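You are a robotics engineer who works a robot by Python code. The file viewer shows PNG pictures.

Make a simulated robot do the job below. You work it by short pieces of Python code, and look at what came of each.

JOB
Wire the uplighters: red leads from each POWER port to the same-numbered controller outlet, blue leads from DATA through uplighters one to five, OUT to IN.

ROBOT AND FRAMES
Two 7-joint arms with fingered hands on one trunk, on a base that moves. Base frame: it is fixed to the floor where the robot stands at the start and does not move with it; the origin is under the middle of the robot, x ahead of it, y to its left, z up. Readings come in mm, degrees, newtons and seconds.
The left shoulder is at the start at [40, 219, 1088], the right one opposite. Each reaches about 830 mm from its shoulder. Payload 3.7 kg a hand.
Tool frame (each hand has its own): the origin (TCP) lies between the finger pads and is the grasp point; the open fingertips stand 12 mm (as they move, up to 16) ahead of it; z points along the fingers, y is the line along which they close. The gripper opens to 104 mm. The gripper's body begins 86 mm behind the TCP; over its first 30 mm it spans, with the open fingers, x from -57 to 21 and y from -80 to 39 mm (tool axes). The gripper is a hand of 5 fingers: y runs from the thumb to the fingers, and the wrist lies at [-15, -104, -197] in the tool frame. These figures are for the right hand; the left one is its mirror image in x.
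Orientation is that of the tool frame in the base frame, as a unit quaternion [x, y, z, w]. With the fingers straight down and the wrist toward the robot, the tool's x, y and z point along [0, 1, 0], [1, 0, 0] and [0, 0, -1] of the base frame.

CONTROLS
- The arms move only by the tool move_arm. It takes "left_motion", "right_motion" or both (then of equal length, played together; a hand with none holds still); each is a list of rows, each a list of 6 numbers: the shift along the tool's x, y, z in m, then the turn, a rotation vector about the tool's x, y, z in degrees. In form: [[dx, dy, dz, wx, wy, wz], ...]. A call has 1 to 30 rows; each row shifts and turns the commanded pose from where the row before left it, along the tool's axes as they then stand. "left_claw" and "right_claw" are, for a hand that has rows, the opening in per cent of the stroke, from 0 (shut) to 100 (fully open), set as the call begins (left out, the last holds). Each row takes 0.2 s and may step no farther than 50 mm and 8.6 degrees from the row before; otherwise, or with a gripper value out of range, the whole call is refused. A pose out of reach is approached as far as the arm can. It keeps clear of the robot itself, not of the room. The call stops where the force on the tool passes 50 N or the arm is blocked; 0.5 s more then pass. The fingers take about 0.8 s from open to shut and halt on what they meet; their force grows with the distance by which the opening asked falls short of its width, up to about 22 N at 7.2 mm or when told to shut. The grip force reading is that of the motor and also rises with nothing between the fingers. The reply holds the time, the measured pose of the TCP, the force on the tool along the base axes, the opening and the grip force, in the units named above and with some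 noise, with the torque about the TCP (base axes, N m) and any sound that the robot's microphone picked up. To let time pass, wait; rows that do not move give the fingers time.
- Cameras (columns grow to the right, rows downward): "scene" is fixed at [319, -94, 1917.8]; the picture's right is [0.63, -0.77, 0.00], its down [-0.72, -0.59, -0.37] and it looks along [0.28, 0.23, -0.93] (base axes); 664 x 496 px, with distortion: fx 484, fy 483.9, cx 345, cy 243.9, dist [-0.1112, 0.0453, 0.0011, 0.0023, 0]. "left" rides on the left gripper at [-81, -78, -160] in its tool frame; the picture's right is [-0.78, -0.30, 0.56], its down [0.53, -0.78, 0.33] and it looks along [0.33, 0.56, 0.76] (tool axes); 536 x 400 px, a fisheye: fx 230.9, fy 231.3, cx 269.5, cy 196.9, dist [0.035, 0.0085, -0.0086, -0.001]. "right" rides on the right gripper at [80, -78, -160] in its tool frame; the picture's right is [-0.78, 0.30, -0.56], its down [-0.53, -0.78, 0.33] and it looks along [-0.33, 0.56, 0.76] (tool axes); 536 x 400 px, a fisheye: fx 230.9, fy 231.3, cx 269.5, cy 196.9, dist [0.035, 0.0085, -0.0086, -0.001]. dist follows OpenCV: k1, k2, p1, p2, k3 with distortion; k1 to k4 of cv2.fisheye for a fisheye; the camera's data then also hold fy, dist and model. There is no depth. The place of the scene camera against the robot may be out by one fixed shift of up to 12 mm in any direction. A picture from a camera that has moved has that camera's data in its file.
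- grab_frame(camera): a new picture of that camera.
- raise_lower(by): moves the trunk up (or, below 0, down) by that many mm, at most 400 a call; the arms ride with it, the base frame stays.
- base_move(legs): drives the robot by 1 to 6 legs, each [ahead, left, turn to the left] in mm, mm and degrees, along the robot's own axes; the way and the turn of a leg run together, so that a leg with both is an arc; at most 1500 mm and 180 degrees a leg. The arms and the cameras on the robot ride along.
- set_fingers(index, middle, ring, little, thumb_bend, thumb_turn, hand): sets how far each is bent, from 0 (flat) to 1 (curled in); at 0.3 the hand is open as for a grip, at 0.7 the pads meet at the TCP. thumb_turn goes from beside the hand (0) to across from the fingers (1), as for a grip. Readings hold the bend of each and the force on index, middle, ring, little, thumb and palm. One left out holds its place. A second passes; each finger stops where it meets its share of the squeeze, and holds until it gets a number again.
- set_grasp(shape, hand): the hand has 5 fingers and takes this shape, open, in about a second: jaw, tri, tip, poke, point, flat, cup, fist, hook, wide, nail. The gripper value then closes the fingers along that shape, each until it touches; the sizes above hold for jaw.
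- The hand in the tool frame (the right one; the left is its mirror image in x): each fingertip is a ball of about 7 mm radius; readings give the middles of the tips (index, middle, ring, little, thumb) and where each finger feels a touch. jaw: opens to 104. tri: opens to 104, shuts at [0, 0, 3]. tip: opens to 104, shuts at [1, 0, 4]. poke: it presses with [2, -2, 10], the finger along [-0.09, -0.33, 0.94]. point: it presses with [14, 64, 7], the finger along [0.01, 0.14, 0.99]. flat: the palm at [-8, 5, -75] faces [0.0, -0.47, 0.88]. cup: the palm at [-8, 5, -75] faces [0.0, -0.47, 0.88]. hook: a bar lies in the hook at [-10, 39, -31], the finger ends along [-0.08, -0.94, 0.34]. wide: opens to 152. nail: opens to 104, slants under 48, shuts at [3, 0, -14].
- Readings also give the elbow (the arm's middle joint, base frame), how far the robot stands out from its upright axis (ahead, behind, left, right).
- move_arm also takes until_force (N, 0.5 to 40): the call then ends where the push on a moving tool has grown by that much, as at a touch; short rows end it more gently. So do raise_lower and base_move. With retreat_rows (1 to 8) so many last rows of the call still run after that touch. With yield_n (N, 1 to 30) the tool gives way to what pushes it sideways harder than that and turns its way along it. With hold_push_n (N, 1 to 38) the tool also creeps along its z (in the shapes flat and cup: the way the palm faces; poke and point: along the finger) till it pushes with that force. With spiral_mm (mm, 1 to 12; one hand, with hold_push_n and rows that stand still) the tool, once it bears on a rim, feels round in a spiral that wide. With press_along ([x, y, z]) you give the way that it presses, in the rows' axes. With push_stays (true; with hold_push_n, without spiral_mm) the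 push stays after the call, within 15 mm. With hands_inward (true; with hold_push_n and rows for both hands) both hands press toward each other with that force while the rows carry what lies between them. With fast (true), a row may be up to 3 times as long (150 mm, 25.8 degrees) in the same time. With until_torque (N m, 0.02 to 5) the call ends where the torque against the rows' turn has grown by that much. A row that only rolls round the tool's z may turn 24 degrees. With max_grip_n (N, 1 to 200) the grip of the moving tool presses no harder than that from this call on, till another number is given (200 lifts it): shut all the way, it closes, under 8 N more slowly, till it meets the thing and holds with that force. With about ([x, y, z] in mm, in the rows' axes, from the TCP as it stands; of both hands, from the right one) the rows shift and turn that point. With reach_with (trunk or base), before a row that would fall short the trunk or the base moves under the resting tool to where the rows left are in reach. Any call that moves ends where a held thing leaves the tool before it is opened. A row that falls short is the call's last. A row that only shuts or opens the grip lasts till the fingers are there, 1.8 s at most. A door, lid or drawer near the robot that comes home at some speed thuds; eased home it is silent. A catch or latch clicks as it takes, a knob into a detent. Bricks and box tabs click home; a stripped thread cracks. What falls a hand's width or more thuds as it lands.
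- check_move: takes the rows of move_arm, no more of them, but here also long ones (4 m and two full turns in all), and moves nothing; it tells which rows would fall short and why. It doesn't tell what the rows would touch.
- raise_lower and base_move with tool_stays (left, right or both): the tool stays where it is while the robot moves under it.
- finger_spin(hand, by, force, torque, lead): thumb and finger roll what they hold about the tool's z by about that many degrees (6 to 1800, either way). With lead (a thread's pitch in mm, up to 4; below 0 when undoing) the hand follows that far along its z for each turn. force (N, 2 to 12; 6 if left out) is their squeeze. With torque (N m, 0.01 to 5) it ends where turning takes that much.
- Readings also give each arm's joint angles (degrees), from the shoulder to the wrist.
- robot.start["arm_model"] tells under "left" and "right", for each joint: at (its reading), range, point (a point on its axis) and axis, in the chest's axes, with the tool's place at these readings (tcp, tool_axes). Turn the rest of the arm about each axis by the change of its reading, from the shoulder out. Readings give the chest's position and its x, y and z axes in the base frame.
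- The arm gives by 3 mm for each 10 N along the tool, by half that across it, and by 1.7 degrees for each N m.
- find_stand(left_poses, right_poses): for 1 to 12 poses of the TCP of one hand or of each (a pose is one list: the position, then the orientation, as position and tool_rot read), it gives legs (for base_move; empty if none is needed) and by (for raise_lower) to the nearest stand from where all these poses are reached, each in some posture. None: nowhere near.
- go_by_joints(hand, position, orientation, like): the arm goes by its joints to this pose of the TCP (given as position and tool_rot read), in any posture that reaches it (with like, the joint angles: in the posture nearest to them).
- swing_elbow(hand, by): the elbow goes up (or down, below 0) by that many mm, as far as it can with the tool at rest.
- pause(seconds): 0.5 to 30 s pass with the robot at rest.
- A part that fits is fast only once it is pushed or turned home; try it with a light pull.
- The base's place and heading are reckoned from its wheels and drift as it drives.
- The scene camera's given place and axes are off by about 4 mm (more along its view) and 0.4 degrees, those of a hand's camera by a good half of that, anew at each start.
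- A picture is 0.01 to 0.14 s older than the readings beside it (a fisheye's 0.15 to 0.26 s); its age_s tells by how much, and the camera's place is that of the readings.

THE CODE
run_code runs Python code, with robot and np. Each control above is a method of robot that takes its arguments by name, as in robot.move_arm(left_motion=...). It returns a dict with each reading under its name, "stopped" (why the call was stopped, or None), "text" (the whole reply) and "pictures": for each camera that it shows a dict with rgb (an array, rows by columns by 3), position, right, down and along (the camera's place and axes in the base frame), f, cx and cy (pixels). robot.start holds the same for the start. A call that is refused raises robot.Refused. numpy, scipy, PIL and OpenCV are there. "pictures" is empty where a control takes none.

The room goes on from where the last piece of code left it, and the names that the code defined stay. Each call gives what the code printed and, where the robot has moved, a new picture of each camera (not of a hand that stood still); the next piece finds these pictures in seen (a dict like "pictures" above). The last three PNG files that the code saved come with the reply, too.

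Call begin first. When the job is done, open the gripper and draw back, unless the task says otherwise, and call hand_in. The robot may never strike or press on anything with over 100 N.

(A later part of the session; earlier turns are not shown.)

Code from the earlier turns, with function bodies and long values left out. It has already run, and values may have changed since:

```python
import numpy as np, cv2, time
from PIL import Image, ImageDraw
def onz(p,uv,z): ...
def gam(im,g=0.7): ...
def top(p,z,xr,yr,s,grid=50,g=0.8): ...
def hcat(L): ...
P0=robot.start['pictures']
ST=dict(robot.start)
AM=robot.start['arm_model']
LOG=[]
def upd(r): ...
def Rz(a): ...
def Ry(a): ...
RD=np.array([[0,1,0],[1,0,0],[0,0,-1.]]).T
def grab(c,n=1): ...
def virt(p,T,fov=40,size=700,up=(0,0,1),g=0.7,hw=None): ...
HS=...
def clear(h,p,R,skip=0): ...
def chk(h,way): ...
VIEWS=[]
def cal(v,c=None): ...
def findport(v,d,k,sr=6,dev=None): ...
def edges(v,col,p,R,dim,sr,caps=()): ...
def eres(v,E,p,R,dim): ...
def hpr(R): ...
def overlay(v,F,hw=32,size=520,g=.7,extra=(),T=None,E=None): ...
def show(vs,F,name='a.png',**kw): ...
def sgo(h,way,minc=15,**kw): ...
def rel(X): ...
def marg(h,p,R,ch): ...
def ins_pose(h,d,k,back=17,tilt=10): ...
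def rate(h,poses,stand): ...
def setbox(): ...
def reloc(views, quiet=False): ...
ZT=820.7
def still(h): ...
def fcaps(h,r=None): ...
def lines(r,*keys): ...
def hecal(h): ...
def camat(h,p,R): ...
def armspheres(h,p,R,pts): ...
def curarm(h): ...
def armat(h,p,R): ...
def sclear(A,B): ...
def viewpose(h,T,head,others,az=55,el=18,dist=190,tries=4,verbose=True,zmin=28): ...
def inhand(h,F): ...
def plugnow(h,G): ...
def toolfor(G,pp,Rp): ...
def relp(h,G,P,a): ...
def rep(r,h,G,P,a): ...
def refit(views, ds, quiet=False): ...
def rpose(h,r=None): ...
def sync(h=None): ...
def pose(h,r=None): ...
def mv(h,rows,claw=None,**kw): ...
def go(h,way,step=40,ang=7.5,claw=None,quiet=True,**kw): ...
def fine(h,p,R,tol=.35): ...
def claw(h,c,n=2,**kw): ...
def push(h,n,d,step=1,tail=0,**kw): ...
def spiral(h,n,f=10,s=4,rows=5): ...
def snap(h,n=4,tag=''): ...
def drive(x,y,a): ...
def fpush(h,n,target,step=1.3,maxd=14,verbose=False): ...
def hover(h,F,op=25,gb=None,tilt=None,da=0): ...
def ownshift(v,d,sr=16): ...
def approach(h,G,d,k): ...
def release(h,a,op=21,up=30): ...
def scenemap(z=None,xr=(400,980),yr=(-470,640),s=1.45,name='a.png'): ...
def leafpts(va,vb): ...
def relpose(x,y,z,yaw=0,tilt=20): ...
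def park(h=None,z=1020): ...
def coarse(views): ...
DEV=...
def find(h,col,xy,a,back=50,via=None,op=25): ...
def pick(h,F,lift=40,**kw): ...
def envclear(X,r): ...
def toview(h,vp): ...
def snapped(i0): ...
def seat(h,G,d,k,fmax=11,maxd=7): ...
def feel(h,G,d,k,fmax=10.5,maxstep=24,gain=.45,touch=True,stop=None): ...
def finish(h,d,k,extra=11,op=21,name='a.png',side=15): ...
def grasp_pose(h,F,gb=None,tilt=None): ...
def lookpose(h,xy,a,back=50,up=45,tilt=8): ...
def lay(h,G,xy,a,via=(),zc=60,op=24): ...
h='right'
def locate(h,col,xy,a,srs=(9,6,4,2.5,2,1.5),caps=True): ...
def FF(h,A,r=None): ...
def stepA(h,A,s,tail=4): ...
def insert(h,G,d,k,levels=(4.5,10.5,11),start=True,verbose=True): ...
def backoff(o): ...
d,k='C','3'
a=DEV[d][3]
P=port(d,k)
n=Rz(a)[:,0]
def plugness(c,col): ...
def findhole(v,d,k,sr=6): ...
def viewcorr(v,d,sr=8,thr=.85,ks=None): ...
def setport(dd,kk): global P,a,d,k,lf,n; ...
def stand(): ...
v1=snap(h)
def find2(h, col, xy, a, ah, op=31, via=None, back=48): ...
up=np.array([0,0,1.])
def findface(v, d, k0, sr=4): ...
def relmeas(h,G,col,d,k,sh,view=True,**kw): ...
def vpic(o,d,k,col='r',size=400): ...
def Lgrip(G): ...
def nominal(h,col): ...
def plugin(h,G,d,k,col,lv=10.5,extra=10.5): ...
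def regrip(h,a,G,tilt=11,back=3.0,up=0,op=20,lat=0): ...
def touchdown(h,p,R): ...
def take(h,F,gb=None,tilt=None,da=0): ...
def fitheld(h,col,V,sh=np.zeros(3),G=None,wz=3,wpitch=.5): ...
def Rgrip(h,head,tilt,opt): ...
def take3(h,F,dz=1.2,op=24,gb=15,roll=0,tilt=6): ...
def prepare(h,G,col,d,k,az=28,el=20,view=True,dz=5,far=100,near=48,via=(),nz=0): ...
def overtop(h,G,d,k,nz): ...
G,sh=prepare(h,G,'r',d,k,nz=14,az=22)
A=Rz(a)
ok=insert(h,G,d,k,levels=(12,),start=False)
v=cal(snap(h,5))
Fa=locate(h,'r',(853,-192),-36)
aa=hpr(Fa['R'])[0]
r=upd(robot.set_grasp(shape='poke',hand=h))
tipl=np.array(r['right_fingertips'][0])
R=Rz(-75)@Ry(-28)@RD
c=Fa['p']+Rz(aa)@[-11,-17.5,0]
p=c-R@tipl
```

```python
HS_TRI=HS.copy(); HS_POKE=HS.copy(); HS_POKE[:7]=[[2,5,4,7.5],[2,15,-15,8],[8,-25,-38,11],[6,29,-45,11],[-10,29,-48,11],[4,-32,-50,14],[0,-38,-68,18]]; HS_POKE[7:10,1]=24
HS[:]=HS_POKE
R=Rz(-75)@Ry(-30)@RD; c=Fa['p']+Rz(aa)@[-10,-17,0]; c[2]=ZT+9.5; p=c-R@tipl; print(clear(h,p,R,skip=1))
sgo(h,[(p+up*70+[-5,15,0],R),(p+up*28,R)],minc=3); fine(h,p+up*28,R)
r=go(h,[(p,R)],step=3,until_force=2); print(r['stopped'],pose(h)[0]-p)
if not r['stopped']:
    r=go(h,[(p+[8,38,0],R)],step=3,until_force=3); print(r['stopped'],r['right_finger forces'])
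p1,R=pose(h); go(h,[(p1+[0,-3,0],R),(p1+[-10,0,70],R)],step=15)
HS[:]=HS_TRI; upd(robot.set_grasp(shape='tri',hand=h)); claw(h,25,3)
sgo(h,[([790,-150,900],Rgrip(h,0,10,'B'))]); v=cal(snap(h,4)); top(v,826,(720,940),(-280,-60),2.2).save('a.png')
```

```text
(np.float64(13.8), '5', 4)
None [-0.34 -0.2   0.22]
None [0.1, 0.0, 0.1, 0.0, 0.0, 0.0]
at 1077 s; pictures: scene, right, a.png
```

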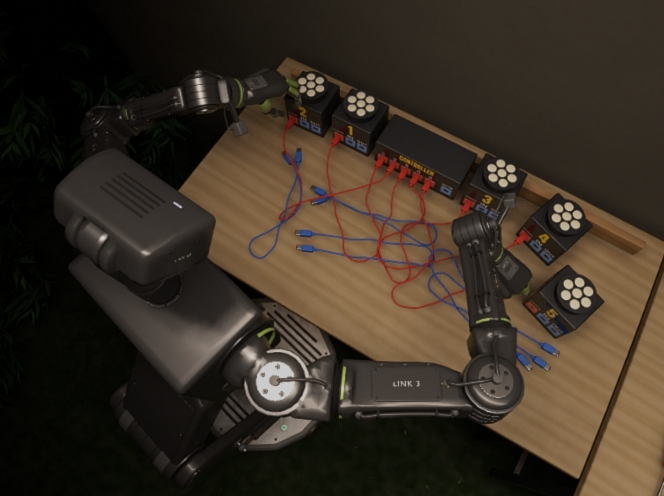

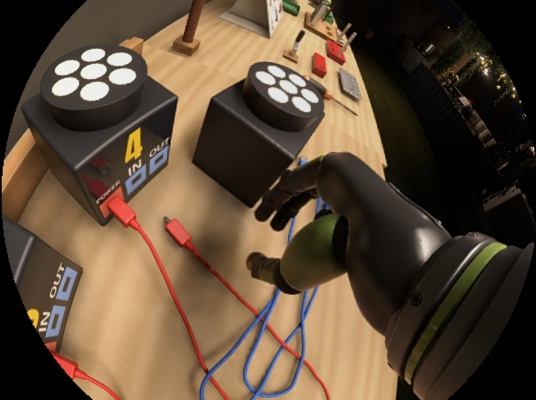

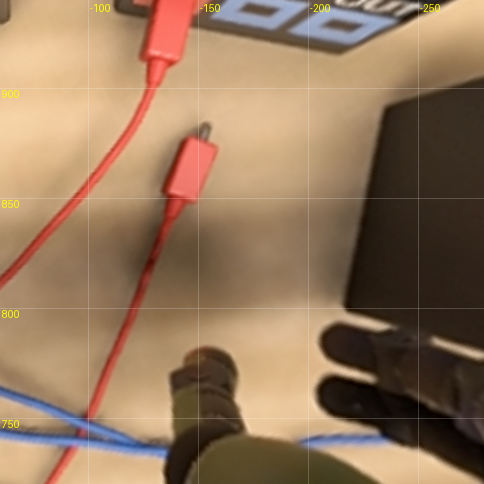

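```python
vv=[VIEWS[-1],VIEWS[-3]]; D0={k_:DEV[k_].copy() for k_ in DEV}
for dd in '345':
    for v_ in vv: print(dd,[(kk,np.round(findport(cal(v_),dd,kk,12)[2],1)) for kk in 'PIO' if findport(cal(v_),dd,kk,12) and findport(cal(v_),dd,kk,12)[1]>.85])
F=find(h,'r',(875,-151),-20); assert F['ok']
G=pick(h,F,lift=45)
setport('5','P')
G,sh=prepare(h,G,'r',d,k,via=[(800,-135,55,-12),(730,-150,55,-12)],far=95,view=False)
```

```text
3 [('O', array([-0.2, -8.1]))]
3 [('I', array([ 0.2, -3.6])), ('O', array([-0.2, -3.5]))]
4 [('I', array([-2.5, -6.3])), ('O', array([-4.1, -7.1]))]
4 [('I', array([ 0.1, -3. ])), ('O', array([-0.5, -3.4]))]
5 []
5 []
plug [ 874.04 -150.81  826.81] -20.6 [(52, 61)] 0.45
plug [ 873.9  -152.63  826.8 ] -21.2 [(42, 62)] 0.18
touch z 834.5 aim 832.7 [0.0, 0.1, 0.1, 0.0, 0.3, 0.0]
grip w 8.9 [10.8, 9.3, 0.0, 0.0, 19.9, 0.0] [[8.9, 7.3, 3.9], [-8.8, 9.1, 2.9], None, None, [0.4, -6.7, 2.8]]
lifted [10.7, 9.2, 0.1, 0.0, 19.9, 0.1] [0.1, -0.4, -0.6]
  cam shift [-3.15  2.59 -1.16] [('P', 0.87), ('I', 0.82)] res 0.12
F [ 0.18  0.11 -0.11] [11.8, 8.7, 0.0, 0.0, 20.8, 0.0]
  scores [(25, 5.6), (25, 5.6), (25, 5.5), (24, 5.8)]
own d [ 0.13  1.83 -0.05] [ 5.64 -0.23  0.03] [(39, 68)]
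  scores [(26, -1.7), (26, -1.7), (26, -1.9), (26, -1.9)]
hpr [-1.69  0.03  0.12] [(35, 68)] 0.21 REL [-48.43  -0.94  -0.23]
grip length 16.0 F [-0.33  0.31 -0.39]
at 1102 s; pictures: scene, right, a.png
```

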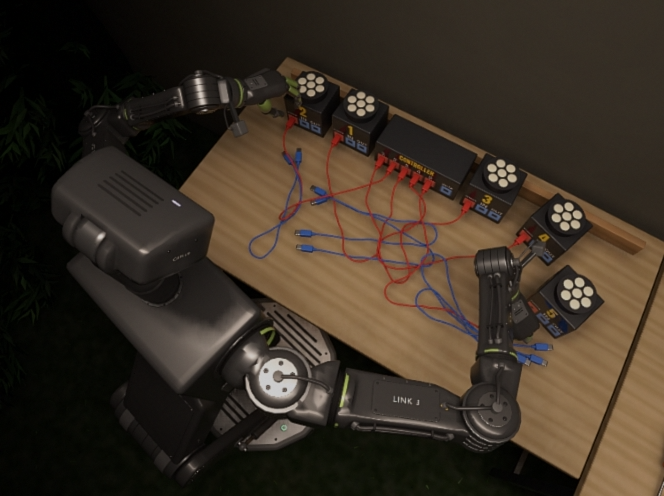

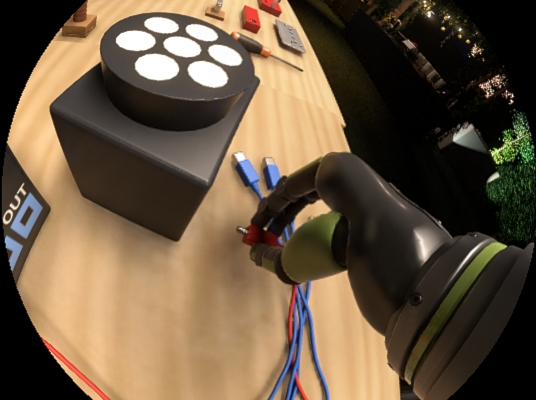

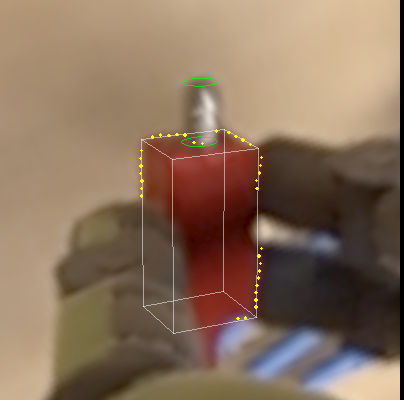

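```python
def ownpic(h,G,sh,col,size=420):
    v=cal(snap(h,8)); v['position']=v['position']+sh; pp,Rp=plugnow(h,G)
    sq=[P+Rz(a)@[0,y,z] for y,z in((14,12),(-14,12),(-14,-16),(14,-16),(14,12))]
    return overlay(v,dict(p=pp,R=Rp,col=col),extra=[sq],size=size,hw=36,g=.55)
ok=insert(h,G,d,k,levels=(4.5,9))
if not ok: ownpic(h,G,sh,'r').save('a.png')
else: finish(h,d,k,extra=9.5)
```

```text
-9.6:(0.2 0.4 -0.3) -8.3:(-1.7 0.4 -0.7) -7.0:(-3.1 -0.8 -0.8) -6.2:(-3.8 -0.3 -1.0) -5.4:(-4.4 -0.4 -0.9) -4.6:(-4.4 -0.9 -0.8) -3.8:(-6.3 -0.6 -0.9) RELAX -6.8:(0.4 -0.4 -0.9) -6.8,-0.3,-0.7:(0.8 0.1 -0.6) -6.8,-0.3,-1.1:(-2.1 -1.6 -0.8) -6.8,-1.4,-1.7:(-1.6 -1.8 0.2) 
 -5.5:(-2.7 -1.0 0.4) -4.2:(-5.2 -0.5 0.3) -2.9:(-7.2 -1.4 0.4) -2.1:(-8.7 -1.1 1.0) -1.3:(-9.6 -1.1 1.0)
snap [] [12.4, 9.1, 0.0, 0.0, 20.1, 0.0] T [-0.03  0.05 -0.06]
at 1125 s; pictures: scene, right, a.png
```

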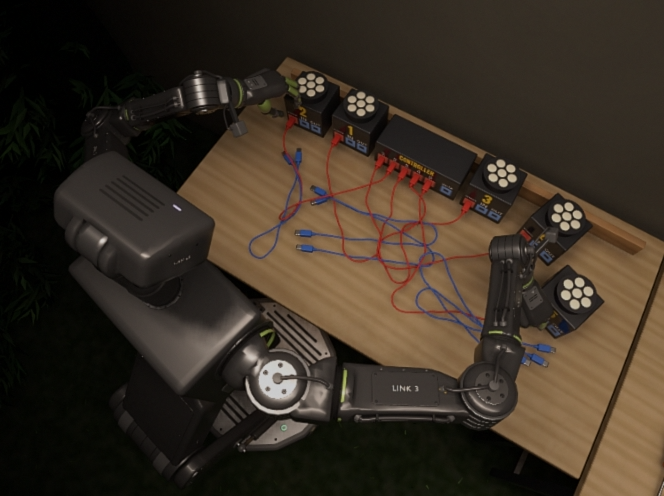

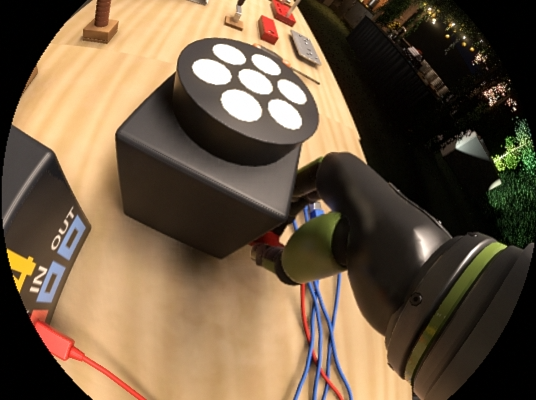

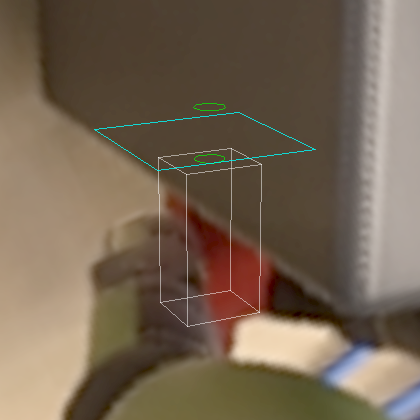

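```python
fpush(h,n,-.8); print(FF(h,Rz(a))); G=regrip(h,a,G,back=1.5,up=-.5,lat=.5,op=22); ok=insert(h,G,d,k,levels=(11,12),start=False)
if ok: finish(h,d,k,extra=9.5)
else: ownpic(h,G,sh,'r').save('a.png')
```

```text
[ 1.46  0.7  -1.01]
open [0.0, 0.0, 0.0, 0.0, 0.1, 0.1]
regrip [10.1, 9.9, 0.0, 0.0, 20.6, 0.0] [[7.4, 8.7, 3.2], [-9.0, 6.3, 3.4], None, None, [0.5, -7.8, 2.8]] [ 0.37 -0.12  0.06]
   !! heard: snap
-6.5:(-1.5 -1.0 0.2) -5.2:(-4.9 -0.8 0.7) -3.9:(-7.1 -1.4 -0.0) -2.6:(-9.0 -1.2 0.8) -1.8:(-10.6 -0.6 0.9) -1.0:(-7.8 -0.4 0.8) 0.3:(-8.0 -0.4 0.8)
snap [(1143.3, 'snap')] [11.3, 10.6, 0.0, 0.0, 20.9, 0.1] T [ 0.01  0.01 -0.05]
   [(-7.6), (0.9, (-8.8)), (1.4, (-9.5))]
open [0.1, 0.1, 0.1, 0.0, 0.0, 0.0] [-0.49 -0.53  0.15]
at 1154 s; pictures: scene, right, a.png
```

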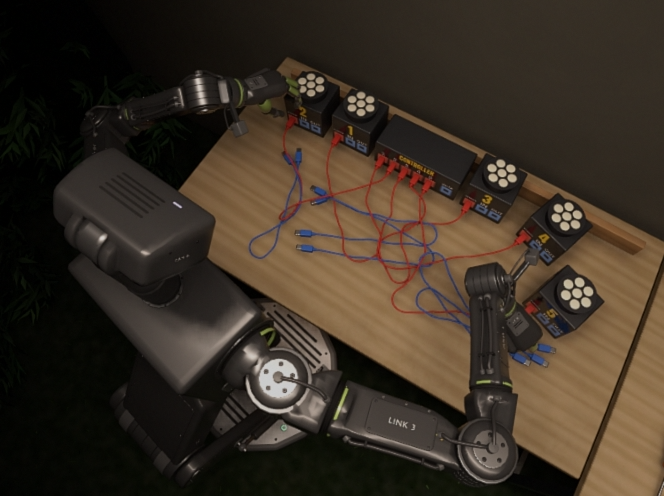

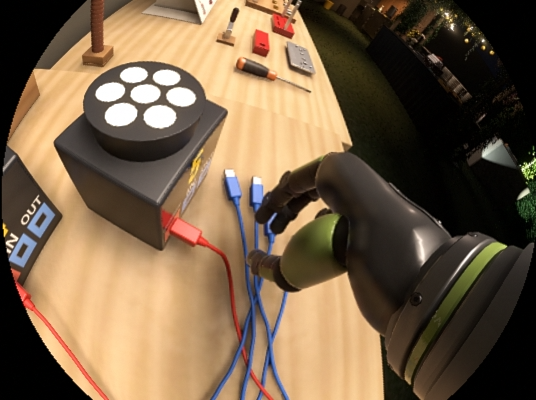

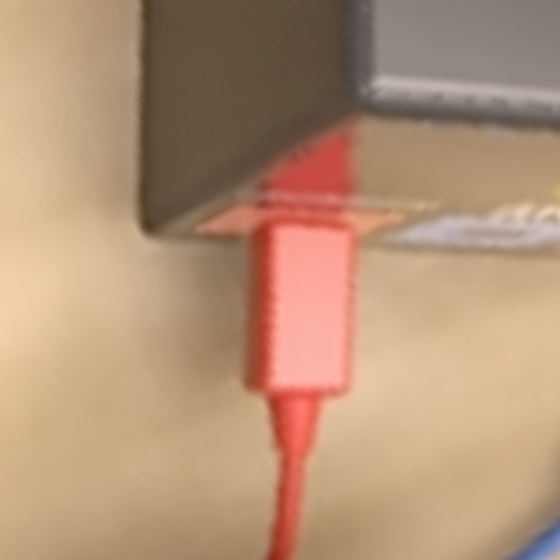

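```python
def lookdown(h,xy,z=940,yaw=0):
    # pose whose camera stands over xy, a little toward the robot
    R=Rz(yaw)@Ry(22)@RD; p=np.array([xy[0],xy[1],0])-(R@hecal(h)[0])*[1,1,0]; p[2]=z; return p,R
MV=[]
for xy,yaw in[((690,-230),-45),((700,-30),-20),((700,120),10)]:
    w=lookdown('right',xy,925,yaw)
    try: sgo('right',[w]); MV.append(cal(snap('right',6))); print(w[0],MV[-1]['position'])
    except Exception as e: print(xy,e)
hcat([top(MV[0],824,(600,860),(-400,-40),2.2)]).save('a.png')
hcat([top(v_,824,(580,900),(c_-170,c_+170),2.3) for v_,c_ in zip(MV[1:][::-1],(140,-10))]).save('b.png')
```

```text
[ 642.92 -295.32  925.  ] [ 690.87 -230.44 1101.29]
[ 684.93 -109.1   925.  ] [ 700.52  -30.03 1099.05]
[726.5   43.96 925.  ] [ 700.46  119.1  1100.13]
at 1160 s; pictures: scene, right, a.png, b.png
```

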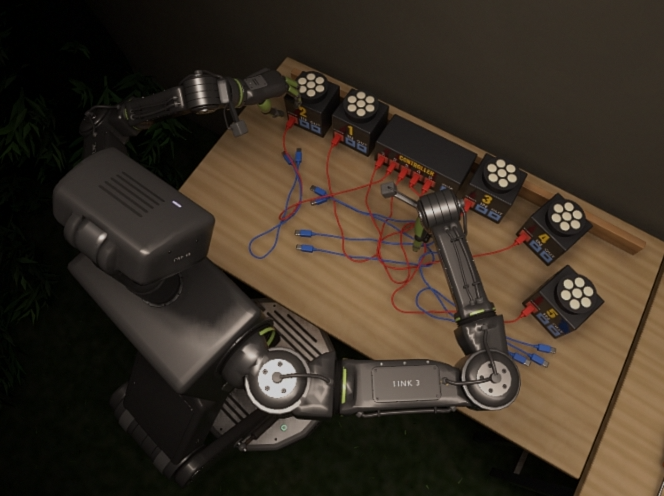

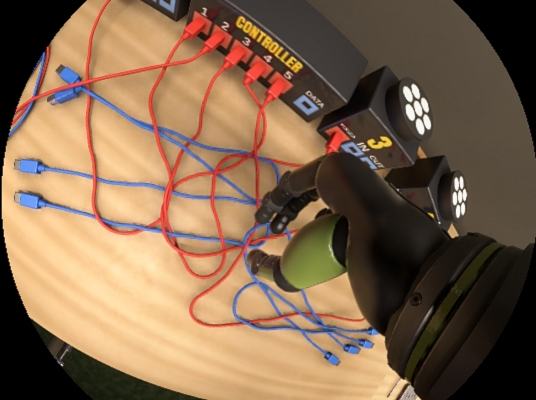

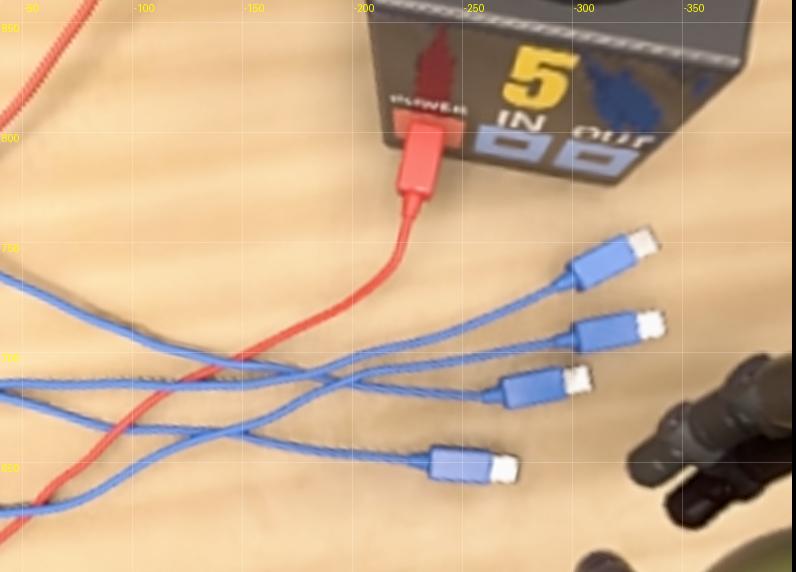

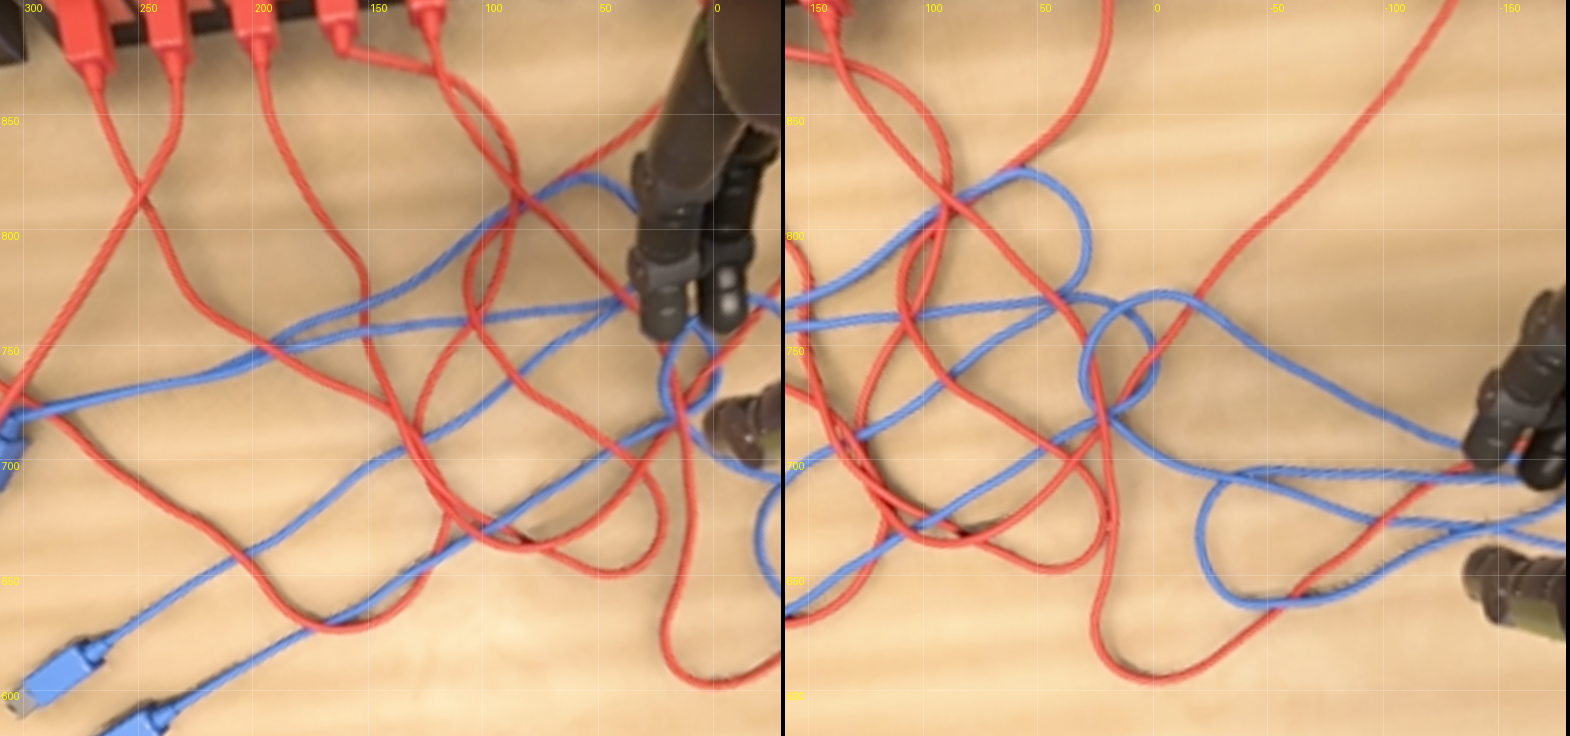

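```python
park('right',1000)
ML=[]
for xy,z,yaw in[((735,400),885,-10),((590,340),885,-20)]:
    w=lookdown('left',xy,z,yaw)
    try: sgo('left',[(w[0]+[0,0,50],w[1]),w]); ML.append(cal(snap('left',6))); print(w[0],ML[-1]['position'])
    except Exception as e: print(xy,e)
hcat([top(ML[0],826,(620,860),(260,530),3.1,g=.65),top(ML[-1],824,(460,700),(200,450),3.1,g=.65)]).save('a.png')
```

```text
(735, 400) clearance (np.float64(-13.9), '2', 9)
[631.76 414.37 885.  ] [ 588.39  339.4  1063.62]
at 1164 s; pictures: scene, right, left, a.png
```

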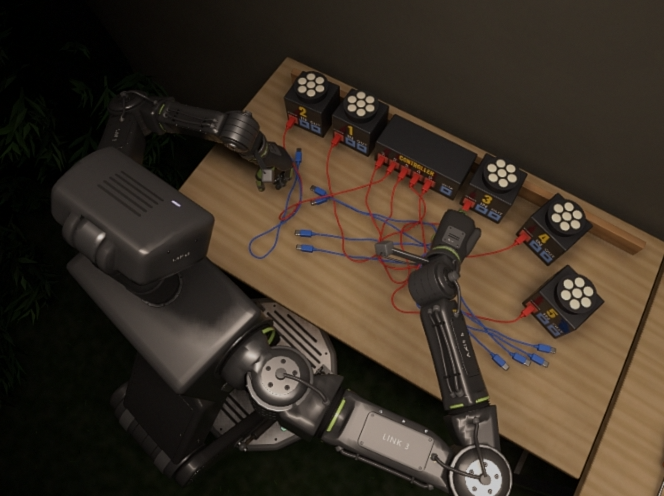

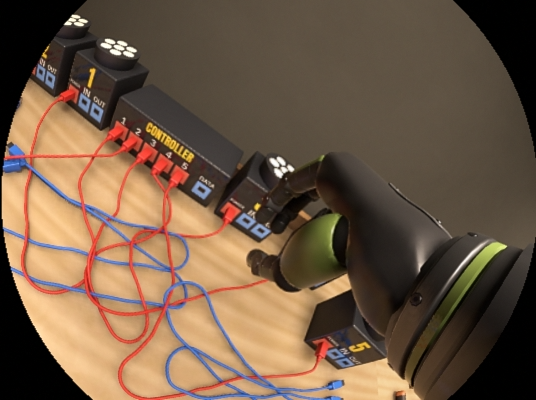

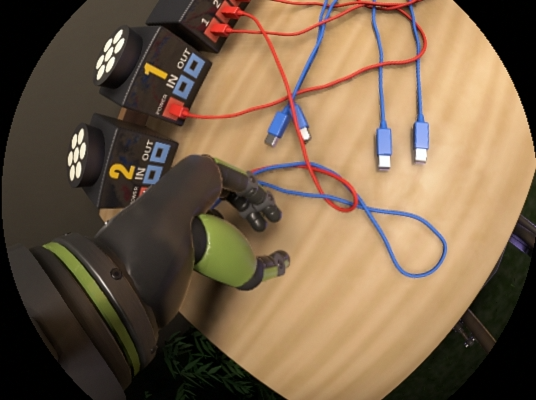

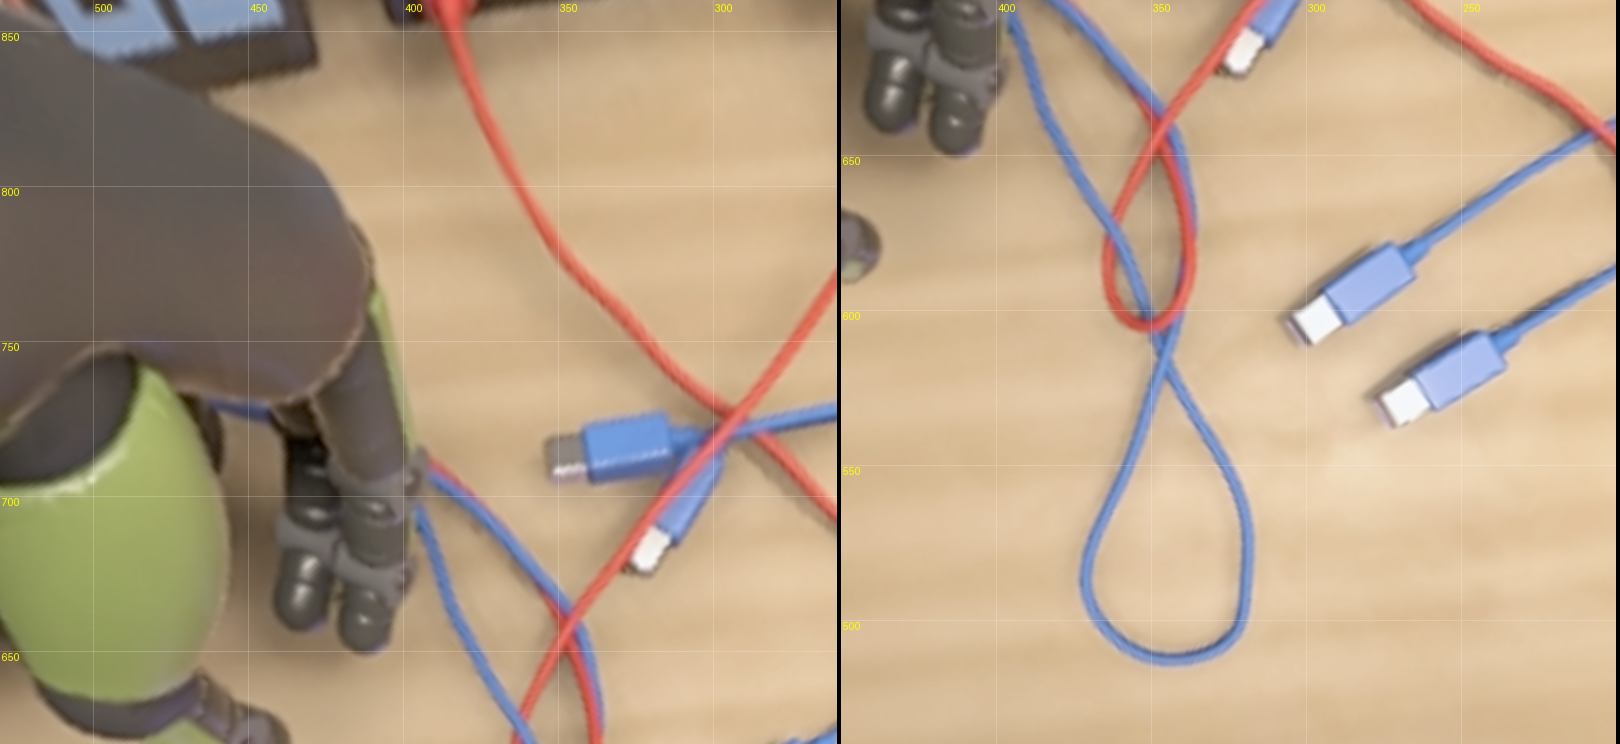

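```python
import inspect, os, glob
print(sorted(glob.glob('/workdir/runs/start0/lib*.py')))
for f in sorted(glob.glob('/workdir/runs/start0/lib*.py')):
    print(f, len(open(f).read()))
print(os.getcwd())
scenemap(s=1.2)
```

```text
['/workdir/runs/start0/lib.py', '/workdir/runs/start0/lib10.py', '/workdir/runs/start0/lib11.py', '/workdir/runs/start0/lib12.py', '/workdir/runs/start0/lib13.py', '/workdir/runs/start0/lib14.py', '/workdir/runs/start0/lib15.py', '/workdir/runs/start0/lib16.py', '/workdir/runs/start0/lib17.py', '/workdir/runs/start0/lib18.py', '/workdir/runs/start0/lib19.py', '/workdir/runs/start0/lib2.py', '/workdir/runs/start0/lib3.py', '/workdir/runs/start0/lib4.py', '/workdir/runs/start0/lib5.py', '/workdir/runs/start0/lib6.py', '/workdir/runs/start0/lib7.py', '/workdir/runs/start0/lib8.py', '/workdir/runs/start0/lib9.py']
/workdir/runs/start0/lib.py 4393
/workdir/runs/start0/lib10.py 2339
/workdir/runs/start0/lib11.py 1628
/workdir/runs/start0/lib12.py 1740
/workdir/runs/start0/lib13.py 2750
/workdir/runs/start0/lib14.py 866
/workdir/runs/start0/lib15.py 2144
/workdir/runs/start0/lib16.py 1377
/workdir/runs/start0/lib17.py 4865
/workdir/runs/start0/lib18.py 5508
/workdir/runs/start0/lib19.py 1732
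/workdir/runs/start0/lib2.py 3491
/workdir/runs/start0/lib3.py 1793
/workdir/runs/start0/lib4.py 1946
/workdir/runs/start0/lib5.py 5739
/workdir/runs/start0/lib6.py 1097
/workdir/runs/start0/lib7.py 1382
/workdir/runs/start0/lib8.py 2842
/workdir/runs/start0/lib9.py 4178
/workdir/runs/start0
at 1164 s; pictures: a.png
```

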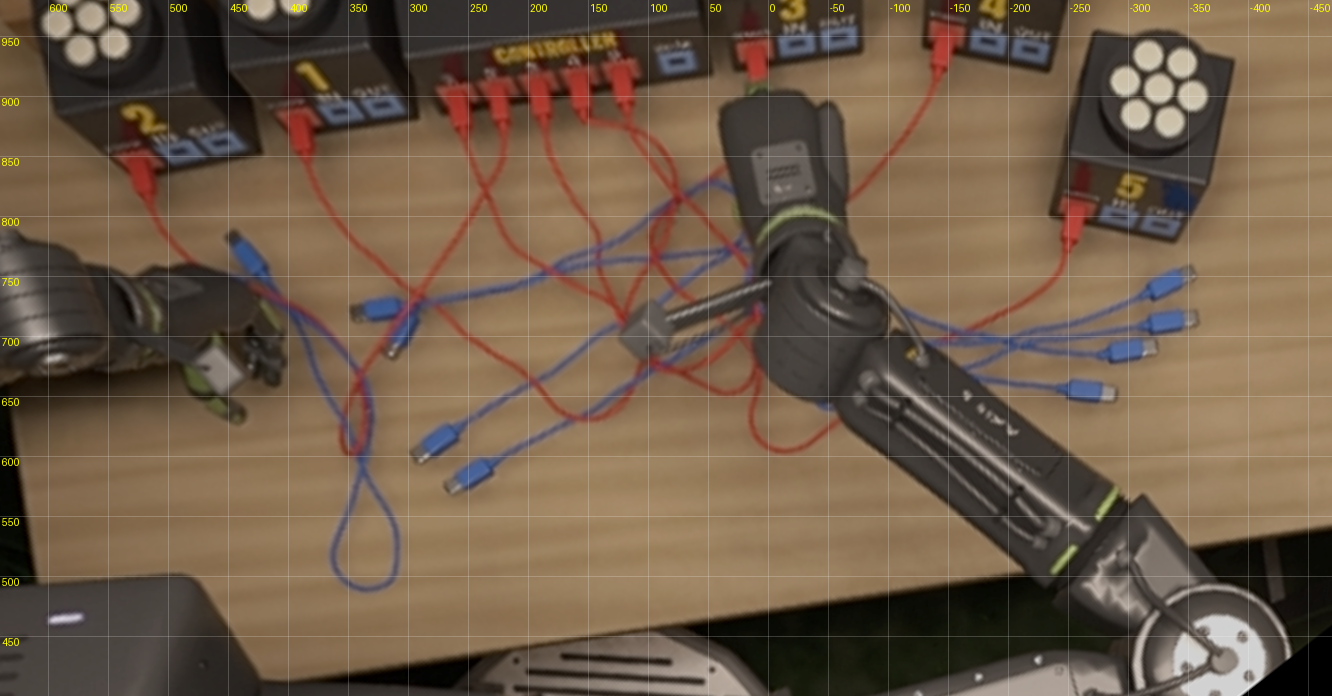

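```python
print(stand())
for hh in ['left','right']: print(hh,pose(hh)[0],np.round(ST[hh+'_joint angles']), np.array(AM[hh]['range']).tolist())
t=time.time()
print(rate('right',[ins_pose('right','C','D'),ins_pose('right','3','I'),ins_pose('right','1','I')],stand()))
print(time.time()-t)
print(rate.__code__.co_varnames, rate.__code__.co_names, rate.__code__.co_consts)
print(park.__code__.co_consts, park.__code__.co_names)
print([l for l in LOG[-1].keys()])
print(ST.get('robot reach'),[ (k_,v_) for k_,v_ in ST.items() if 'stand' in k_ or 'ahead' in k_])
```

```text
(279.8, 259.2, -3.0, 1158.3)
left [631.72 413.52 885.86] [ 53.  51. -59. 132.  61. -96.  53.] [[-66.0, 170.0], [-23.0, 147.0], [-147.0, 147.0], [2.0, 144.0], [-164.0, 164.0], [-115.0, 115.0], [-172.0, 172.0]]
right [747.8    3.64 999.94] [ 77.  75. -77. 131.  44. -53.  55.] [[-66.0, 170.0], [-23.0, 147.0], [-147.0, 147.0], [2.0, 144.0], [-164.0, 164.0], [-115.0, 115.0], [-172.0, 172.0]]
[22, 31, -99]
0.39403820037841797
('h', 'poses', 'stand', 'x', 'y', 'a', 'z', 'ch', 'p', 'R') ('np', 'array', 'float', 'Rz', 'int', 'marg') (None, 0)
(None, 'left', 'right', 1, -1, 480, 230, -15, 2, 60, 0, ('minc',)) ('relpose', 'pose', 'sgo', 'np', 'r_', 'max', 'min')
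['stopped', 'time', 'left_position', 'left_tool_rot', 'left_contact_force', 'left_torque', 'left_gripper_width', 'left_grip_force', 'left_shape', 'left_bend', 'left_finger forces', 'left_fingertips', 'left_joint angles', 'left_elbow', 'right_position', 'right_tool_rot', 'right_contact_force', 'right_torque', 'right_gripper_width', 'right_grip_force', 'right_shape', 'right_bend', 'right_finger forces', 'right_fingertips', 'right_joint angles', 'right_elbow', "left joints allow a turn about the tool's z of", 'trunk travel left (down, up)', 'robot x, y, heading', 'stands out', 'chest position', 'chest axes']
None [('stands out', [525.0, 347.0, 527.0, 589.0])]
at 1164 s; pictures: none, as the robot has not moved
```

```python
def edge_d(x,y):
    # distance of the base centre in front of the table's front edge
    return ((363+(603-y)*np.tan(np.radians(8.2)))-x)*np.cos(np.radians(8.2))
print('now',edge_d(280,259),np.hypot(280-430,259-555))
PS=[('1','I'),('1','O'),('2','I'),('2','O'),('C','D'),('3','I')]
t=time.time()
for x,y in[(265,310),(200,370),(160,430),(135,500),(128,570),(135,640),(170,710)]:
    for a in(-30,-10,10,30,50):
        print((x,y,a),round(edge_d(x,y)),round(np.hypot(x-430,y-555)),rate('right',[ins_pose('right',*p) for p in PS[:5]],(x,y,a,1150)))
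print(time.time()-t)
```

```text
now 131.2157803600425 331.83730953586274
(265, 310, -30) 139 295 [-99, -99, -99, -99, -99]
(265, 310, -10) 139 295 [-99, -99, -99, -99, 23]
(265, 310, 10) 139 295 [12, 12, -99, -99, 25]
(265, 310, 30) 139 295 [4, 4, 8, 7, 20]
(265, 310, 50) 139 295 [-99, -99, -99, -99, 22]
(200, 370, -30) 195 295 [-99, -99, -99, -99, -99]
(200, 370, -10) 195 295 [-99, -99, -99, -99, -99]
(200, 370, 10) 195 295 [18, 18, -99, -99, 30]
(200, 370, 30) 195 295 [16, 17, 12, 13, 27]
(200, 370, 50) 195 295 [7, 10, 2, 3, 32]
(160, 430, -30) 226 298 [-99, -99, -99, -99, -99]
(160, 430, -10) 226 298 [-99, -99, -99, -99, -99]
(160, 430, 10) 226 298 [10, 17, -99, -99, 13]
(160, 430, 30) 226 298 [20, 22, 16, 17, 30]
(160, 430, 50) 226 298 [16, 17, 9, 11, 41]
(135, 500, -30) 240 300 [-99, -99, -99, -99, -99]
(135, 500, -10) 240 300 [-99, -99, -99, -99, -99]
(135, 500, 10) 240 300 [10, 13, -99, 6, -99]
(135, 500, 30) 240 300 [25, 27, 19, 21, 31]
(135, 500, 50) 240 300 [20, 22, 15, 17, 44]
(128, 570, -30) 237 302 [-99, -99, -99, -99, -99]
(128, 570, -10) 237 302 [-99, -99, -99, -99, -99]
(128, 570, 10) 237 302 [18, 18, 21, 24, -99]
(128, 570, 30) 237 302 [28, 27, 22, 24, 9]
(128, 570, 50) 237 302 [24, 29, 17, 19, 26]
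(135, 640, -30) 220 307 [-99, -99, -99, -99, -99]
(135, 640, -10) 220 307 [-99, -99, -99, -99, -99]
(135, 640, 10) 220 307 [28, 25, 28, 30, -99]
(135, 640, 30) 220 307 [27, 27, 24, 26, -99]
(135, 640, 50) 220 307 [36, 37, 19, 23, -99]
(170, 710, -30) 176 303 [-99, -99, -99, -99, -99]
(170, 710, -10) 176 303 [-99, -99, 21, 19, -99]
(170, 710, 10) 176 303 [29, 31, 28, 29, -99]
(170, 710, 30) 176 303 [29, 32, 23, 26, -99]
(170, 710, 50) 176 303 [38, 36, 25, 29, -99]
15.567363262176514
at 1164 s; pictures: none, as the robot has not moved
```

```python
v=cal(snap('left',6))
print(v['position'])
top(v,ZT+4,(560,860),(220,560),3.2,g=.7).save('a.png')
Image.fromarray(grab('scene',3)['rgb']).resize((1328,992),Image.BICUBIC).save('b.png')
```

```text
[ 588.39  339.4  1063.62]
at 1164 s; pictures: a.png, b.png
```

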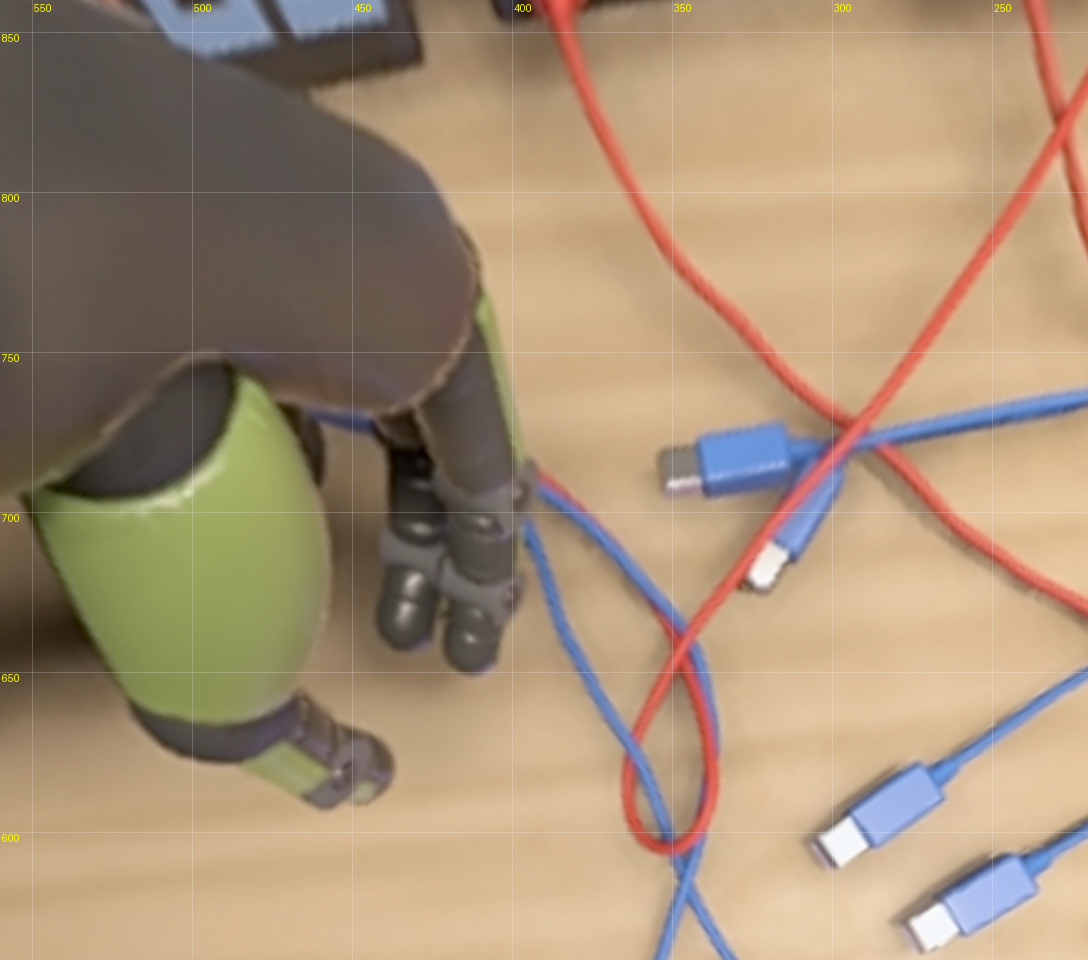

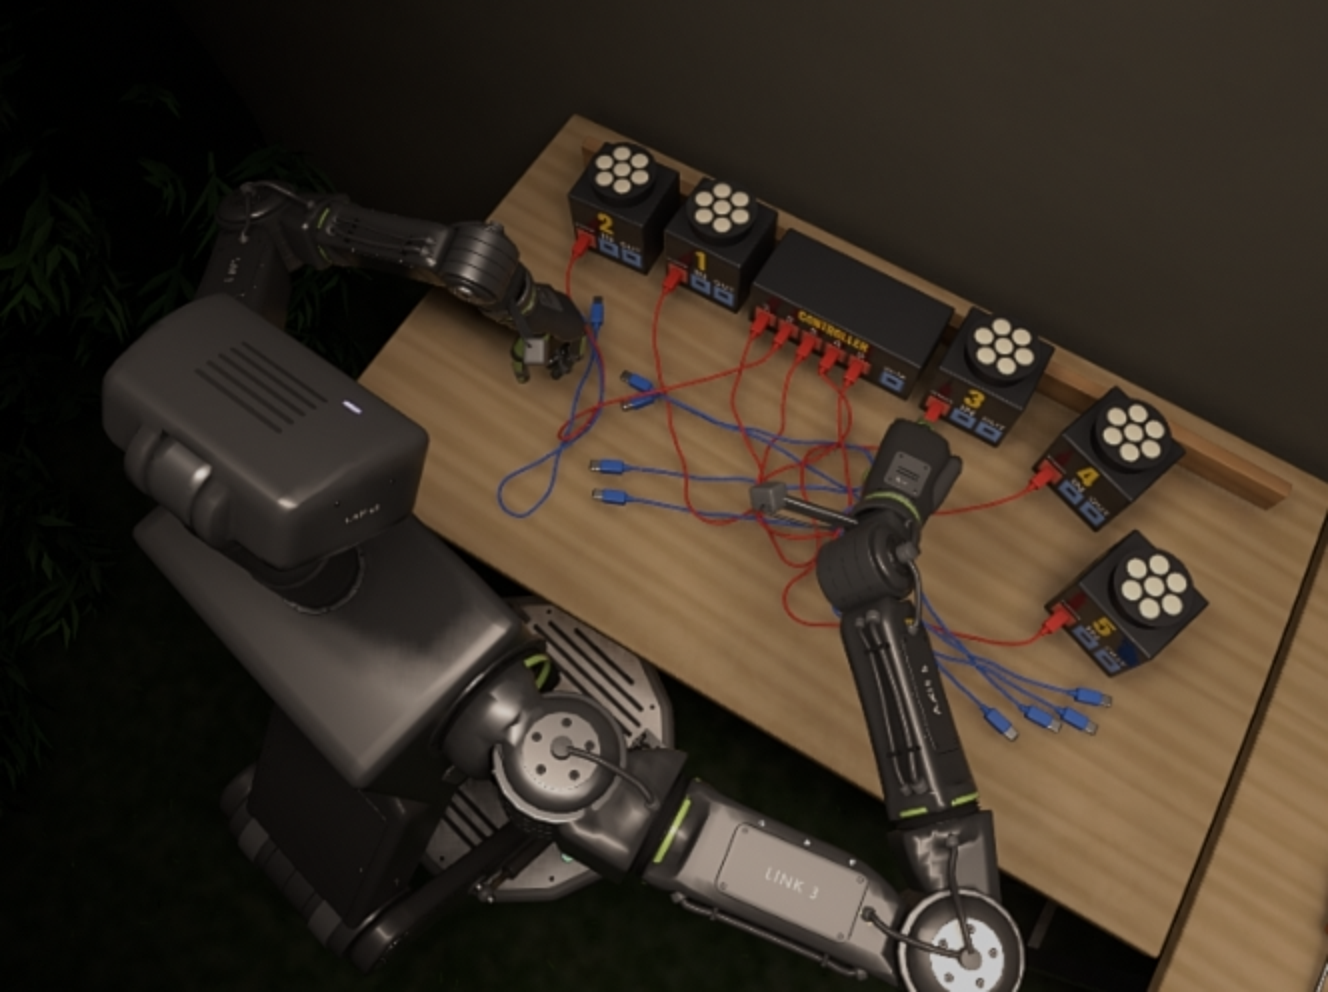

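```python
sc=grab('scene',6)
im=gam(sc['rgb'],.45); Image.fromarray(im).resize((1328,992),Image.BICUBIC).save('a.png')
for uv in [(165,90),(125,70),(100,90),(55,150),(50,280),(30,370),(60,330)]:
    print(uv,[onz(sc,uv,z).round().tolist() for z in (0,500,1000,1300)])
print(ST['left_elbow'],ST['right_elbow'],ST['trunk travel left (down, up)'])
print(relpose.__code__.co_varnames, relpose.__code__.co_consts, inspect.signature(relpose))
print([k for k in P0], [P0[k]['position'] for k in P0])
hcat([gam(P0['left']['rgb'],.45),gam(P0['right']['rgb'],.45)]).save('b.png')
```

```text
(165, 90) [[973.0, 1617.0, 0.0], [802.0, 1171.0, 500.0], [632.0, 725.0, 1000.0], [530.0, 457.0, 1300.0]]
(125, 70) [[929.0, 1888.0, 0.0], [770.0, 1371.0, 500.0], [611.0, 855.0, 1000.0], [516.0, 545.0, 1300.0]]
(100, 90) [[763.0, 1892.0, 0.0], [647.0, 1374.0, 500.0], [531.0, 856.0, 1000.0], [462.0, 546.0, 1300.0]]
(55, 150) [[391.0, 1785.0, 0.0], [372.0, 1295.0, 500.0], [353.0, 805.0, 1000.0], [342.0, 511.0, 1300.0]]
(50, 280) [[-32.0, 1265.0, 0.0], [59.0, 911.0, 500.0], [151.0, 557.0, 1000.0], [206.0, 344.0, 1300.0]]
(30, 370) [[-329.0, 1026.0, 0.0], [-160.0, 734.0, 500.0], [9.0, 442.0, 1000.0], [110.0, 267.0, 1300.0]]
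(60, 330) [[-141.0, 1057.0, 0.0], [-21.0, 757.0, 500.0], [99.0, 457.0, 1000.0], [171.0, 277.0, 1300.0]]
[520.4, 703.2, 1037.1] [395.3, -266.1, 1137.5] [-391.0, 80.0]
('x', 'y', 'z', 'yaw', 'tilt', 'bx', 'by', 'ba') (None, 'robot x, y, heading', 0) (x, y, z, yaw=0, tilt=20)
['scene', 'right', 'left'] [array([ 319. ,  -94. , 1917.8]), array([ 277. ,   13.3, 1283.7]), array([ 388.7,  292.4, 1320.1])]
at 1164 s; pictures: a.png, b.png
```

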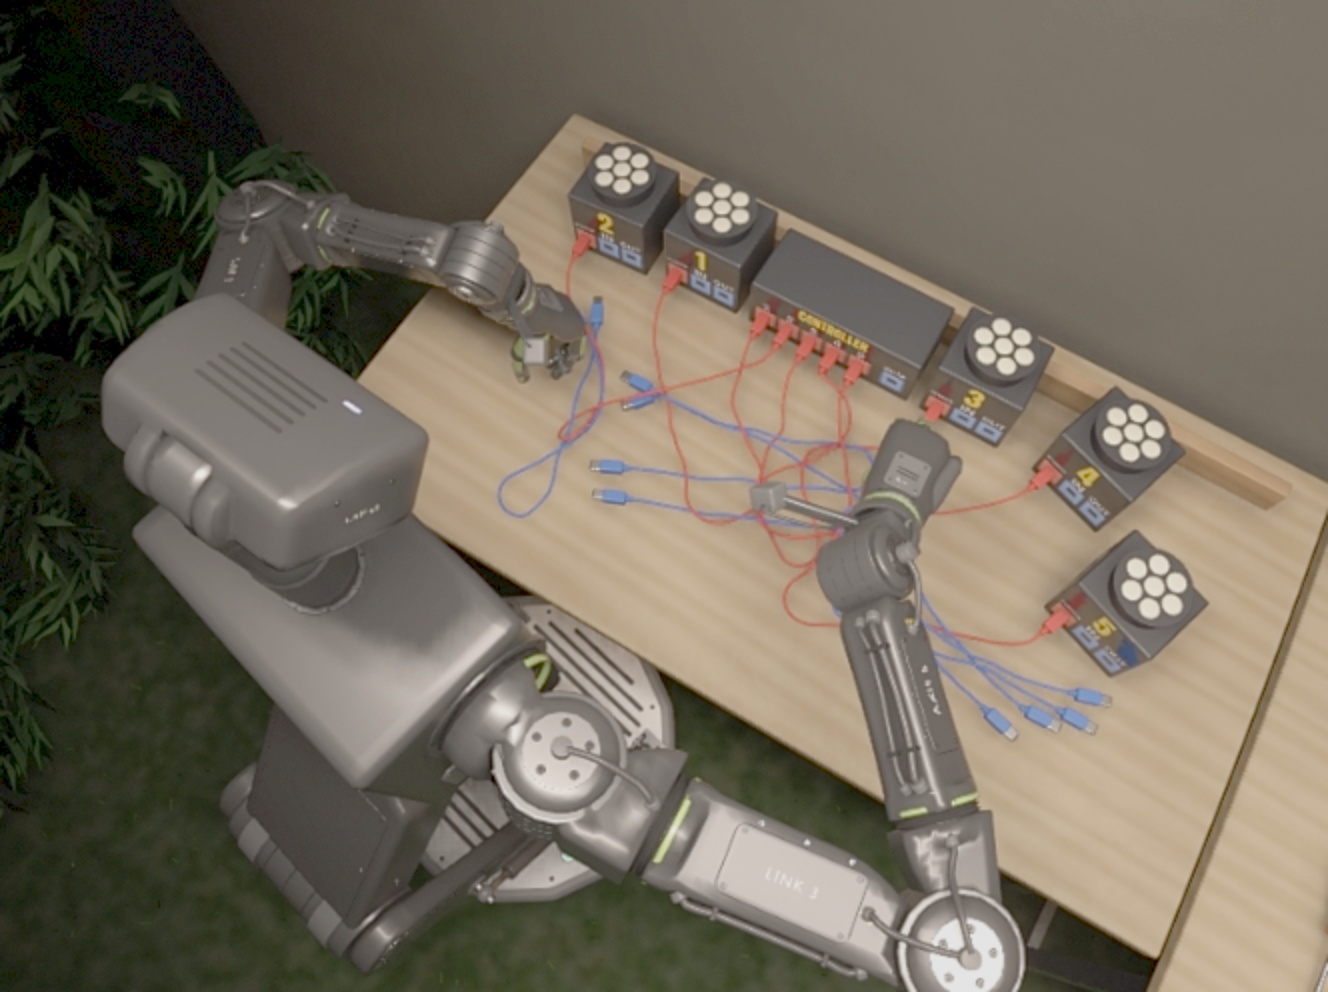

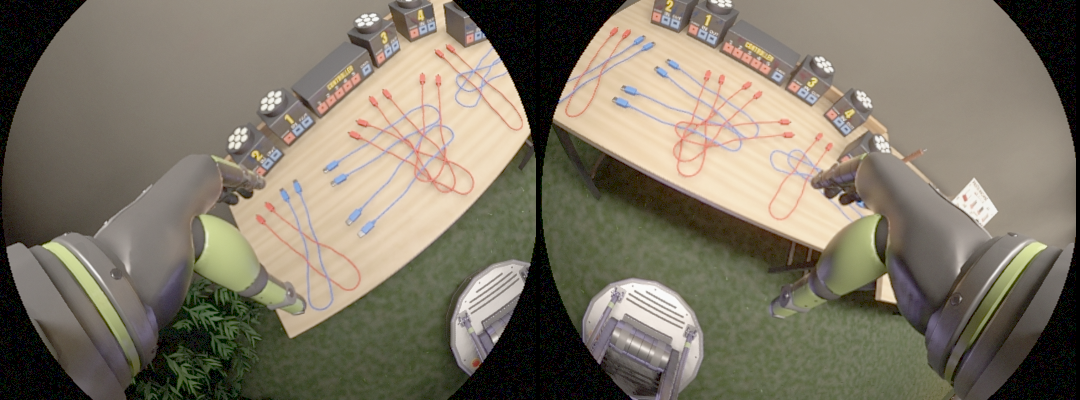

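```python
p,R=pose('left'); sgo('left',[(p+[0,0,110],R)],minc=10)
w=(np.array([640,640,1080.]),Rz(35)@Ry(-15)@RD); print(chk('left',[w])[:300])
sgo('left',[w]); v1=cal(snap('left',4))
w=(np.array([470,800,1080.]),Rz(75)@Ry(-15)@RD); print(chk('left',[w])[:300], v1['position'])
Image.fromarray(gam(v1['rgb'],.5)).resize((1072,800),Image.BICUBIC).save('a.png')
```

```text
left hand would fall short: row 2, 3 (row 2: joint 4 at its end (1 is at the shoulder); short by 17.0 mm and 5.0 degrees; the last pose is in reach with the trunk moved by -50.0 mm; with reach_with the robot looks for a place from which the rows are in reach)
left fingertips at the last pose, as now
Traceback (most recent call last):
  File "code131", line 3, in <module>
    sgo('left',[w]); v1=cal(snap('left',4))
    ~~~^^^^^^^^^^^^
  File "code22", line 6, in sgo
    if 'every row' not in t: raise Exception(t)
                             ^^^^^^^^^^^^^^^^^^
Exception: left hand would fall short: row 2, 3 (row 2: joint 4 at its end (1 is at the shoulder); short by 17.0 mm and 5.0 degrees; the last pose is in reach with the trunk moved by -50.0 mm; with reach_with the robot looks for a place from which the rows are in reach)
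at 1166 s; pictures: scene, left
```

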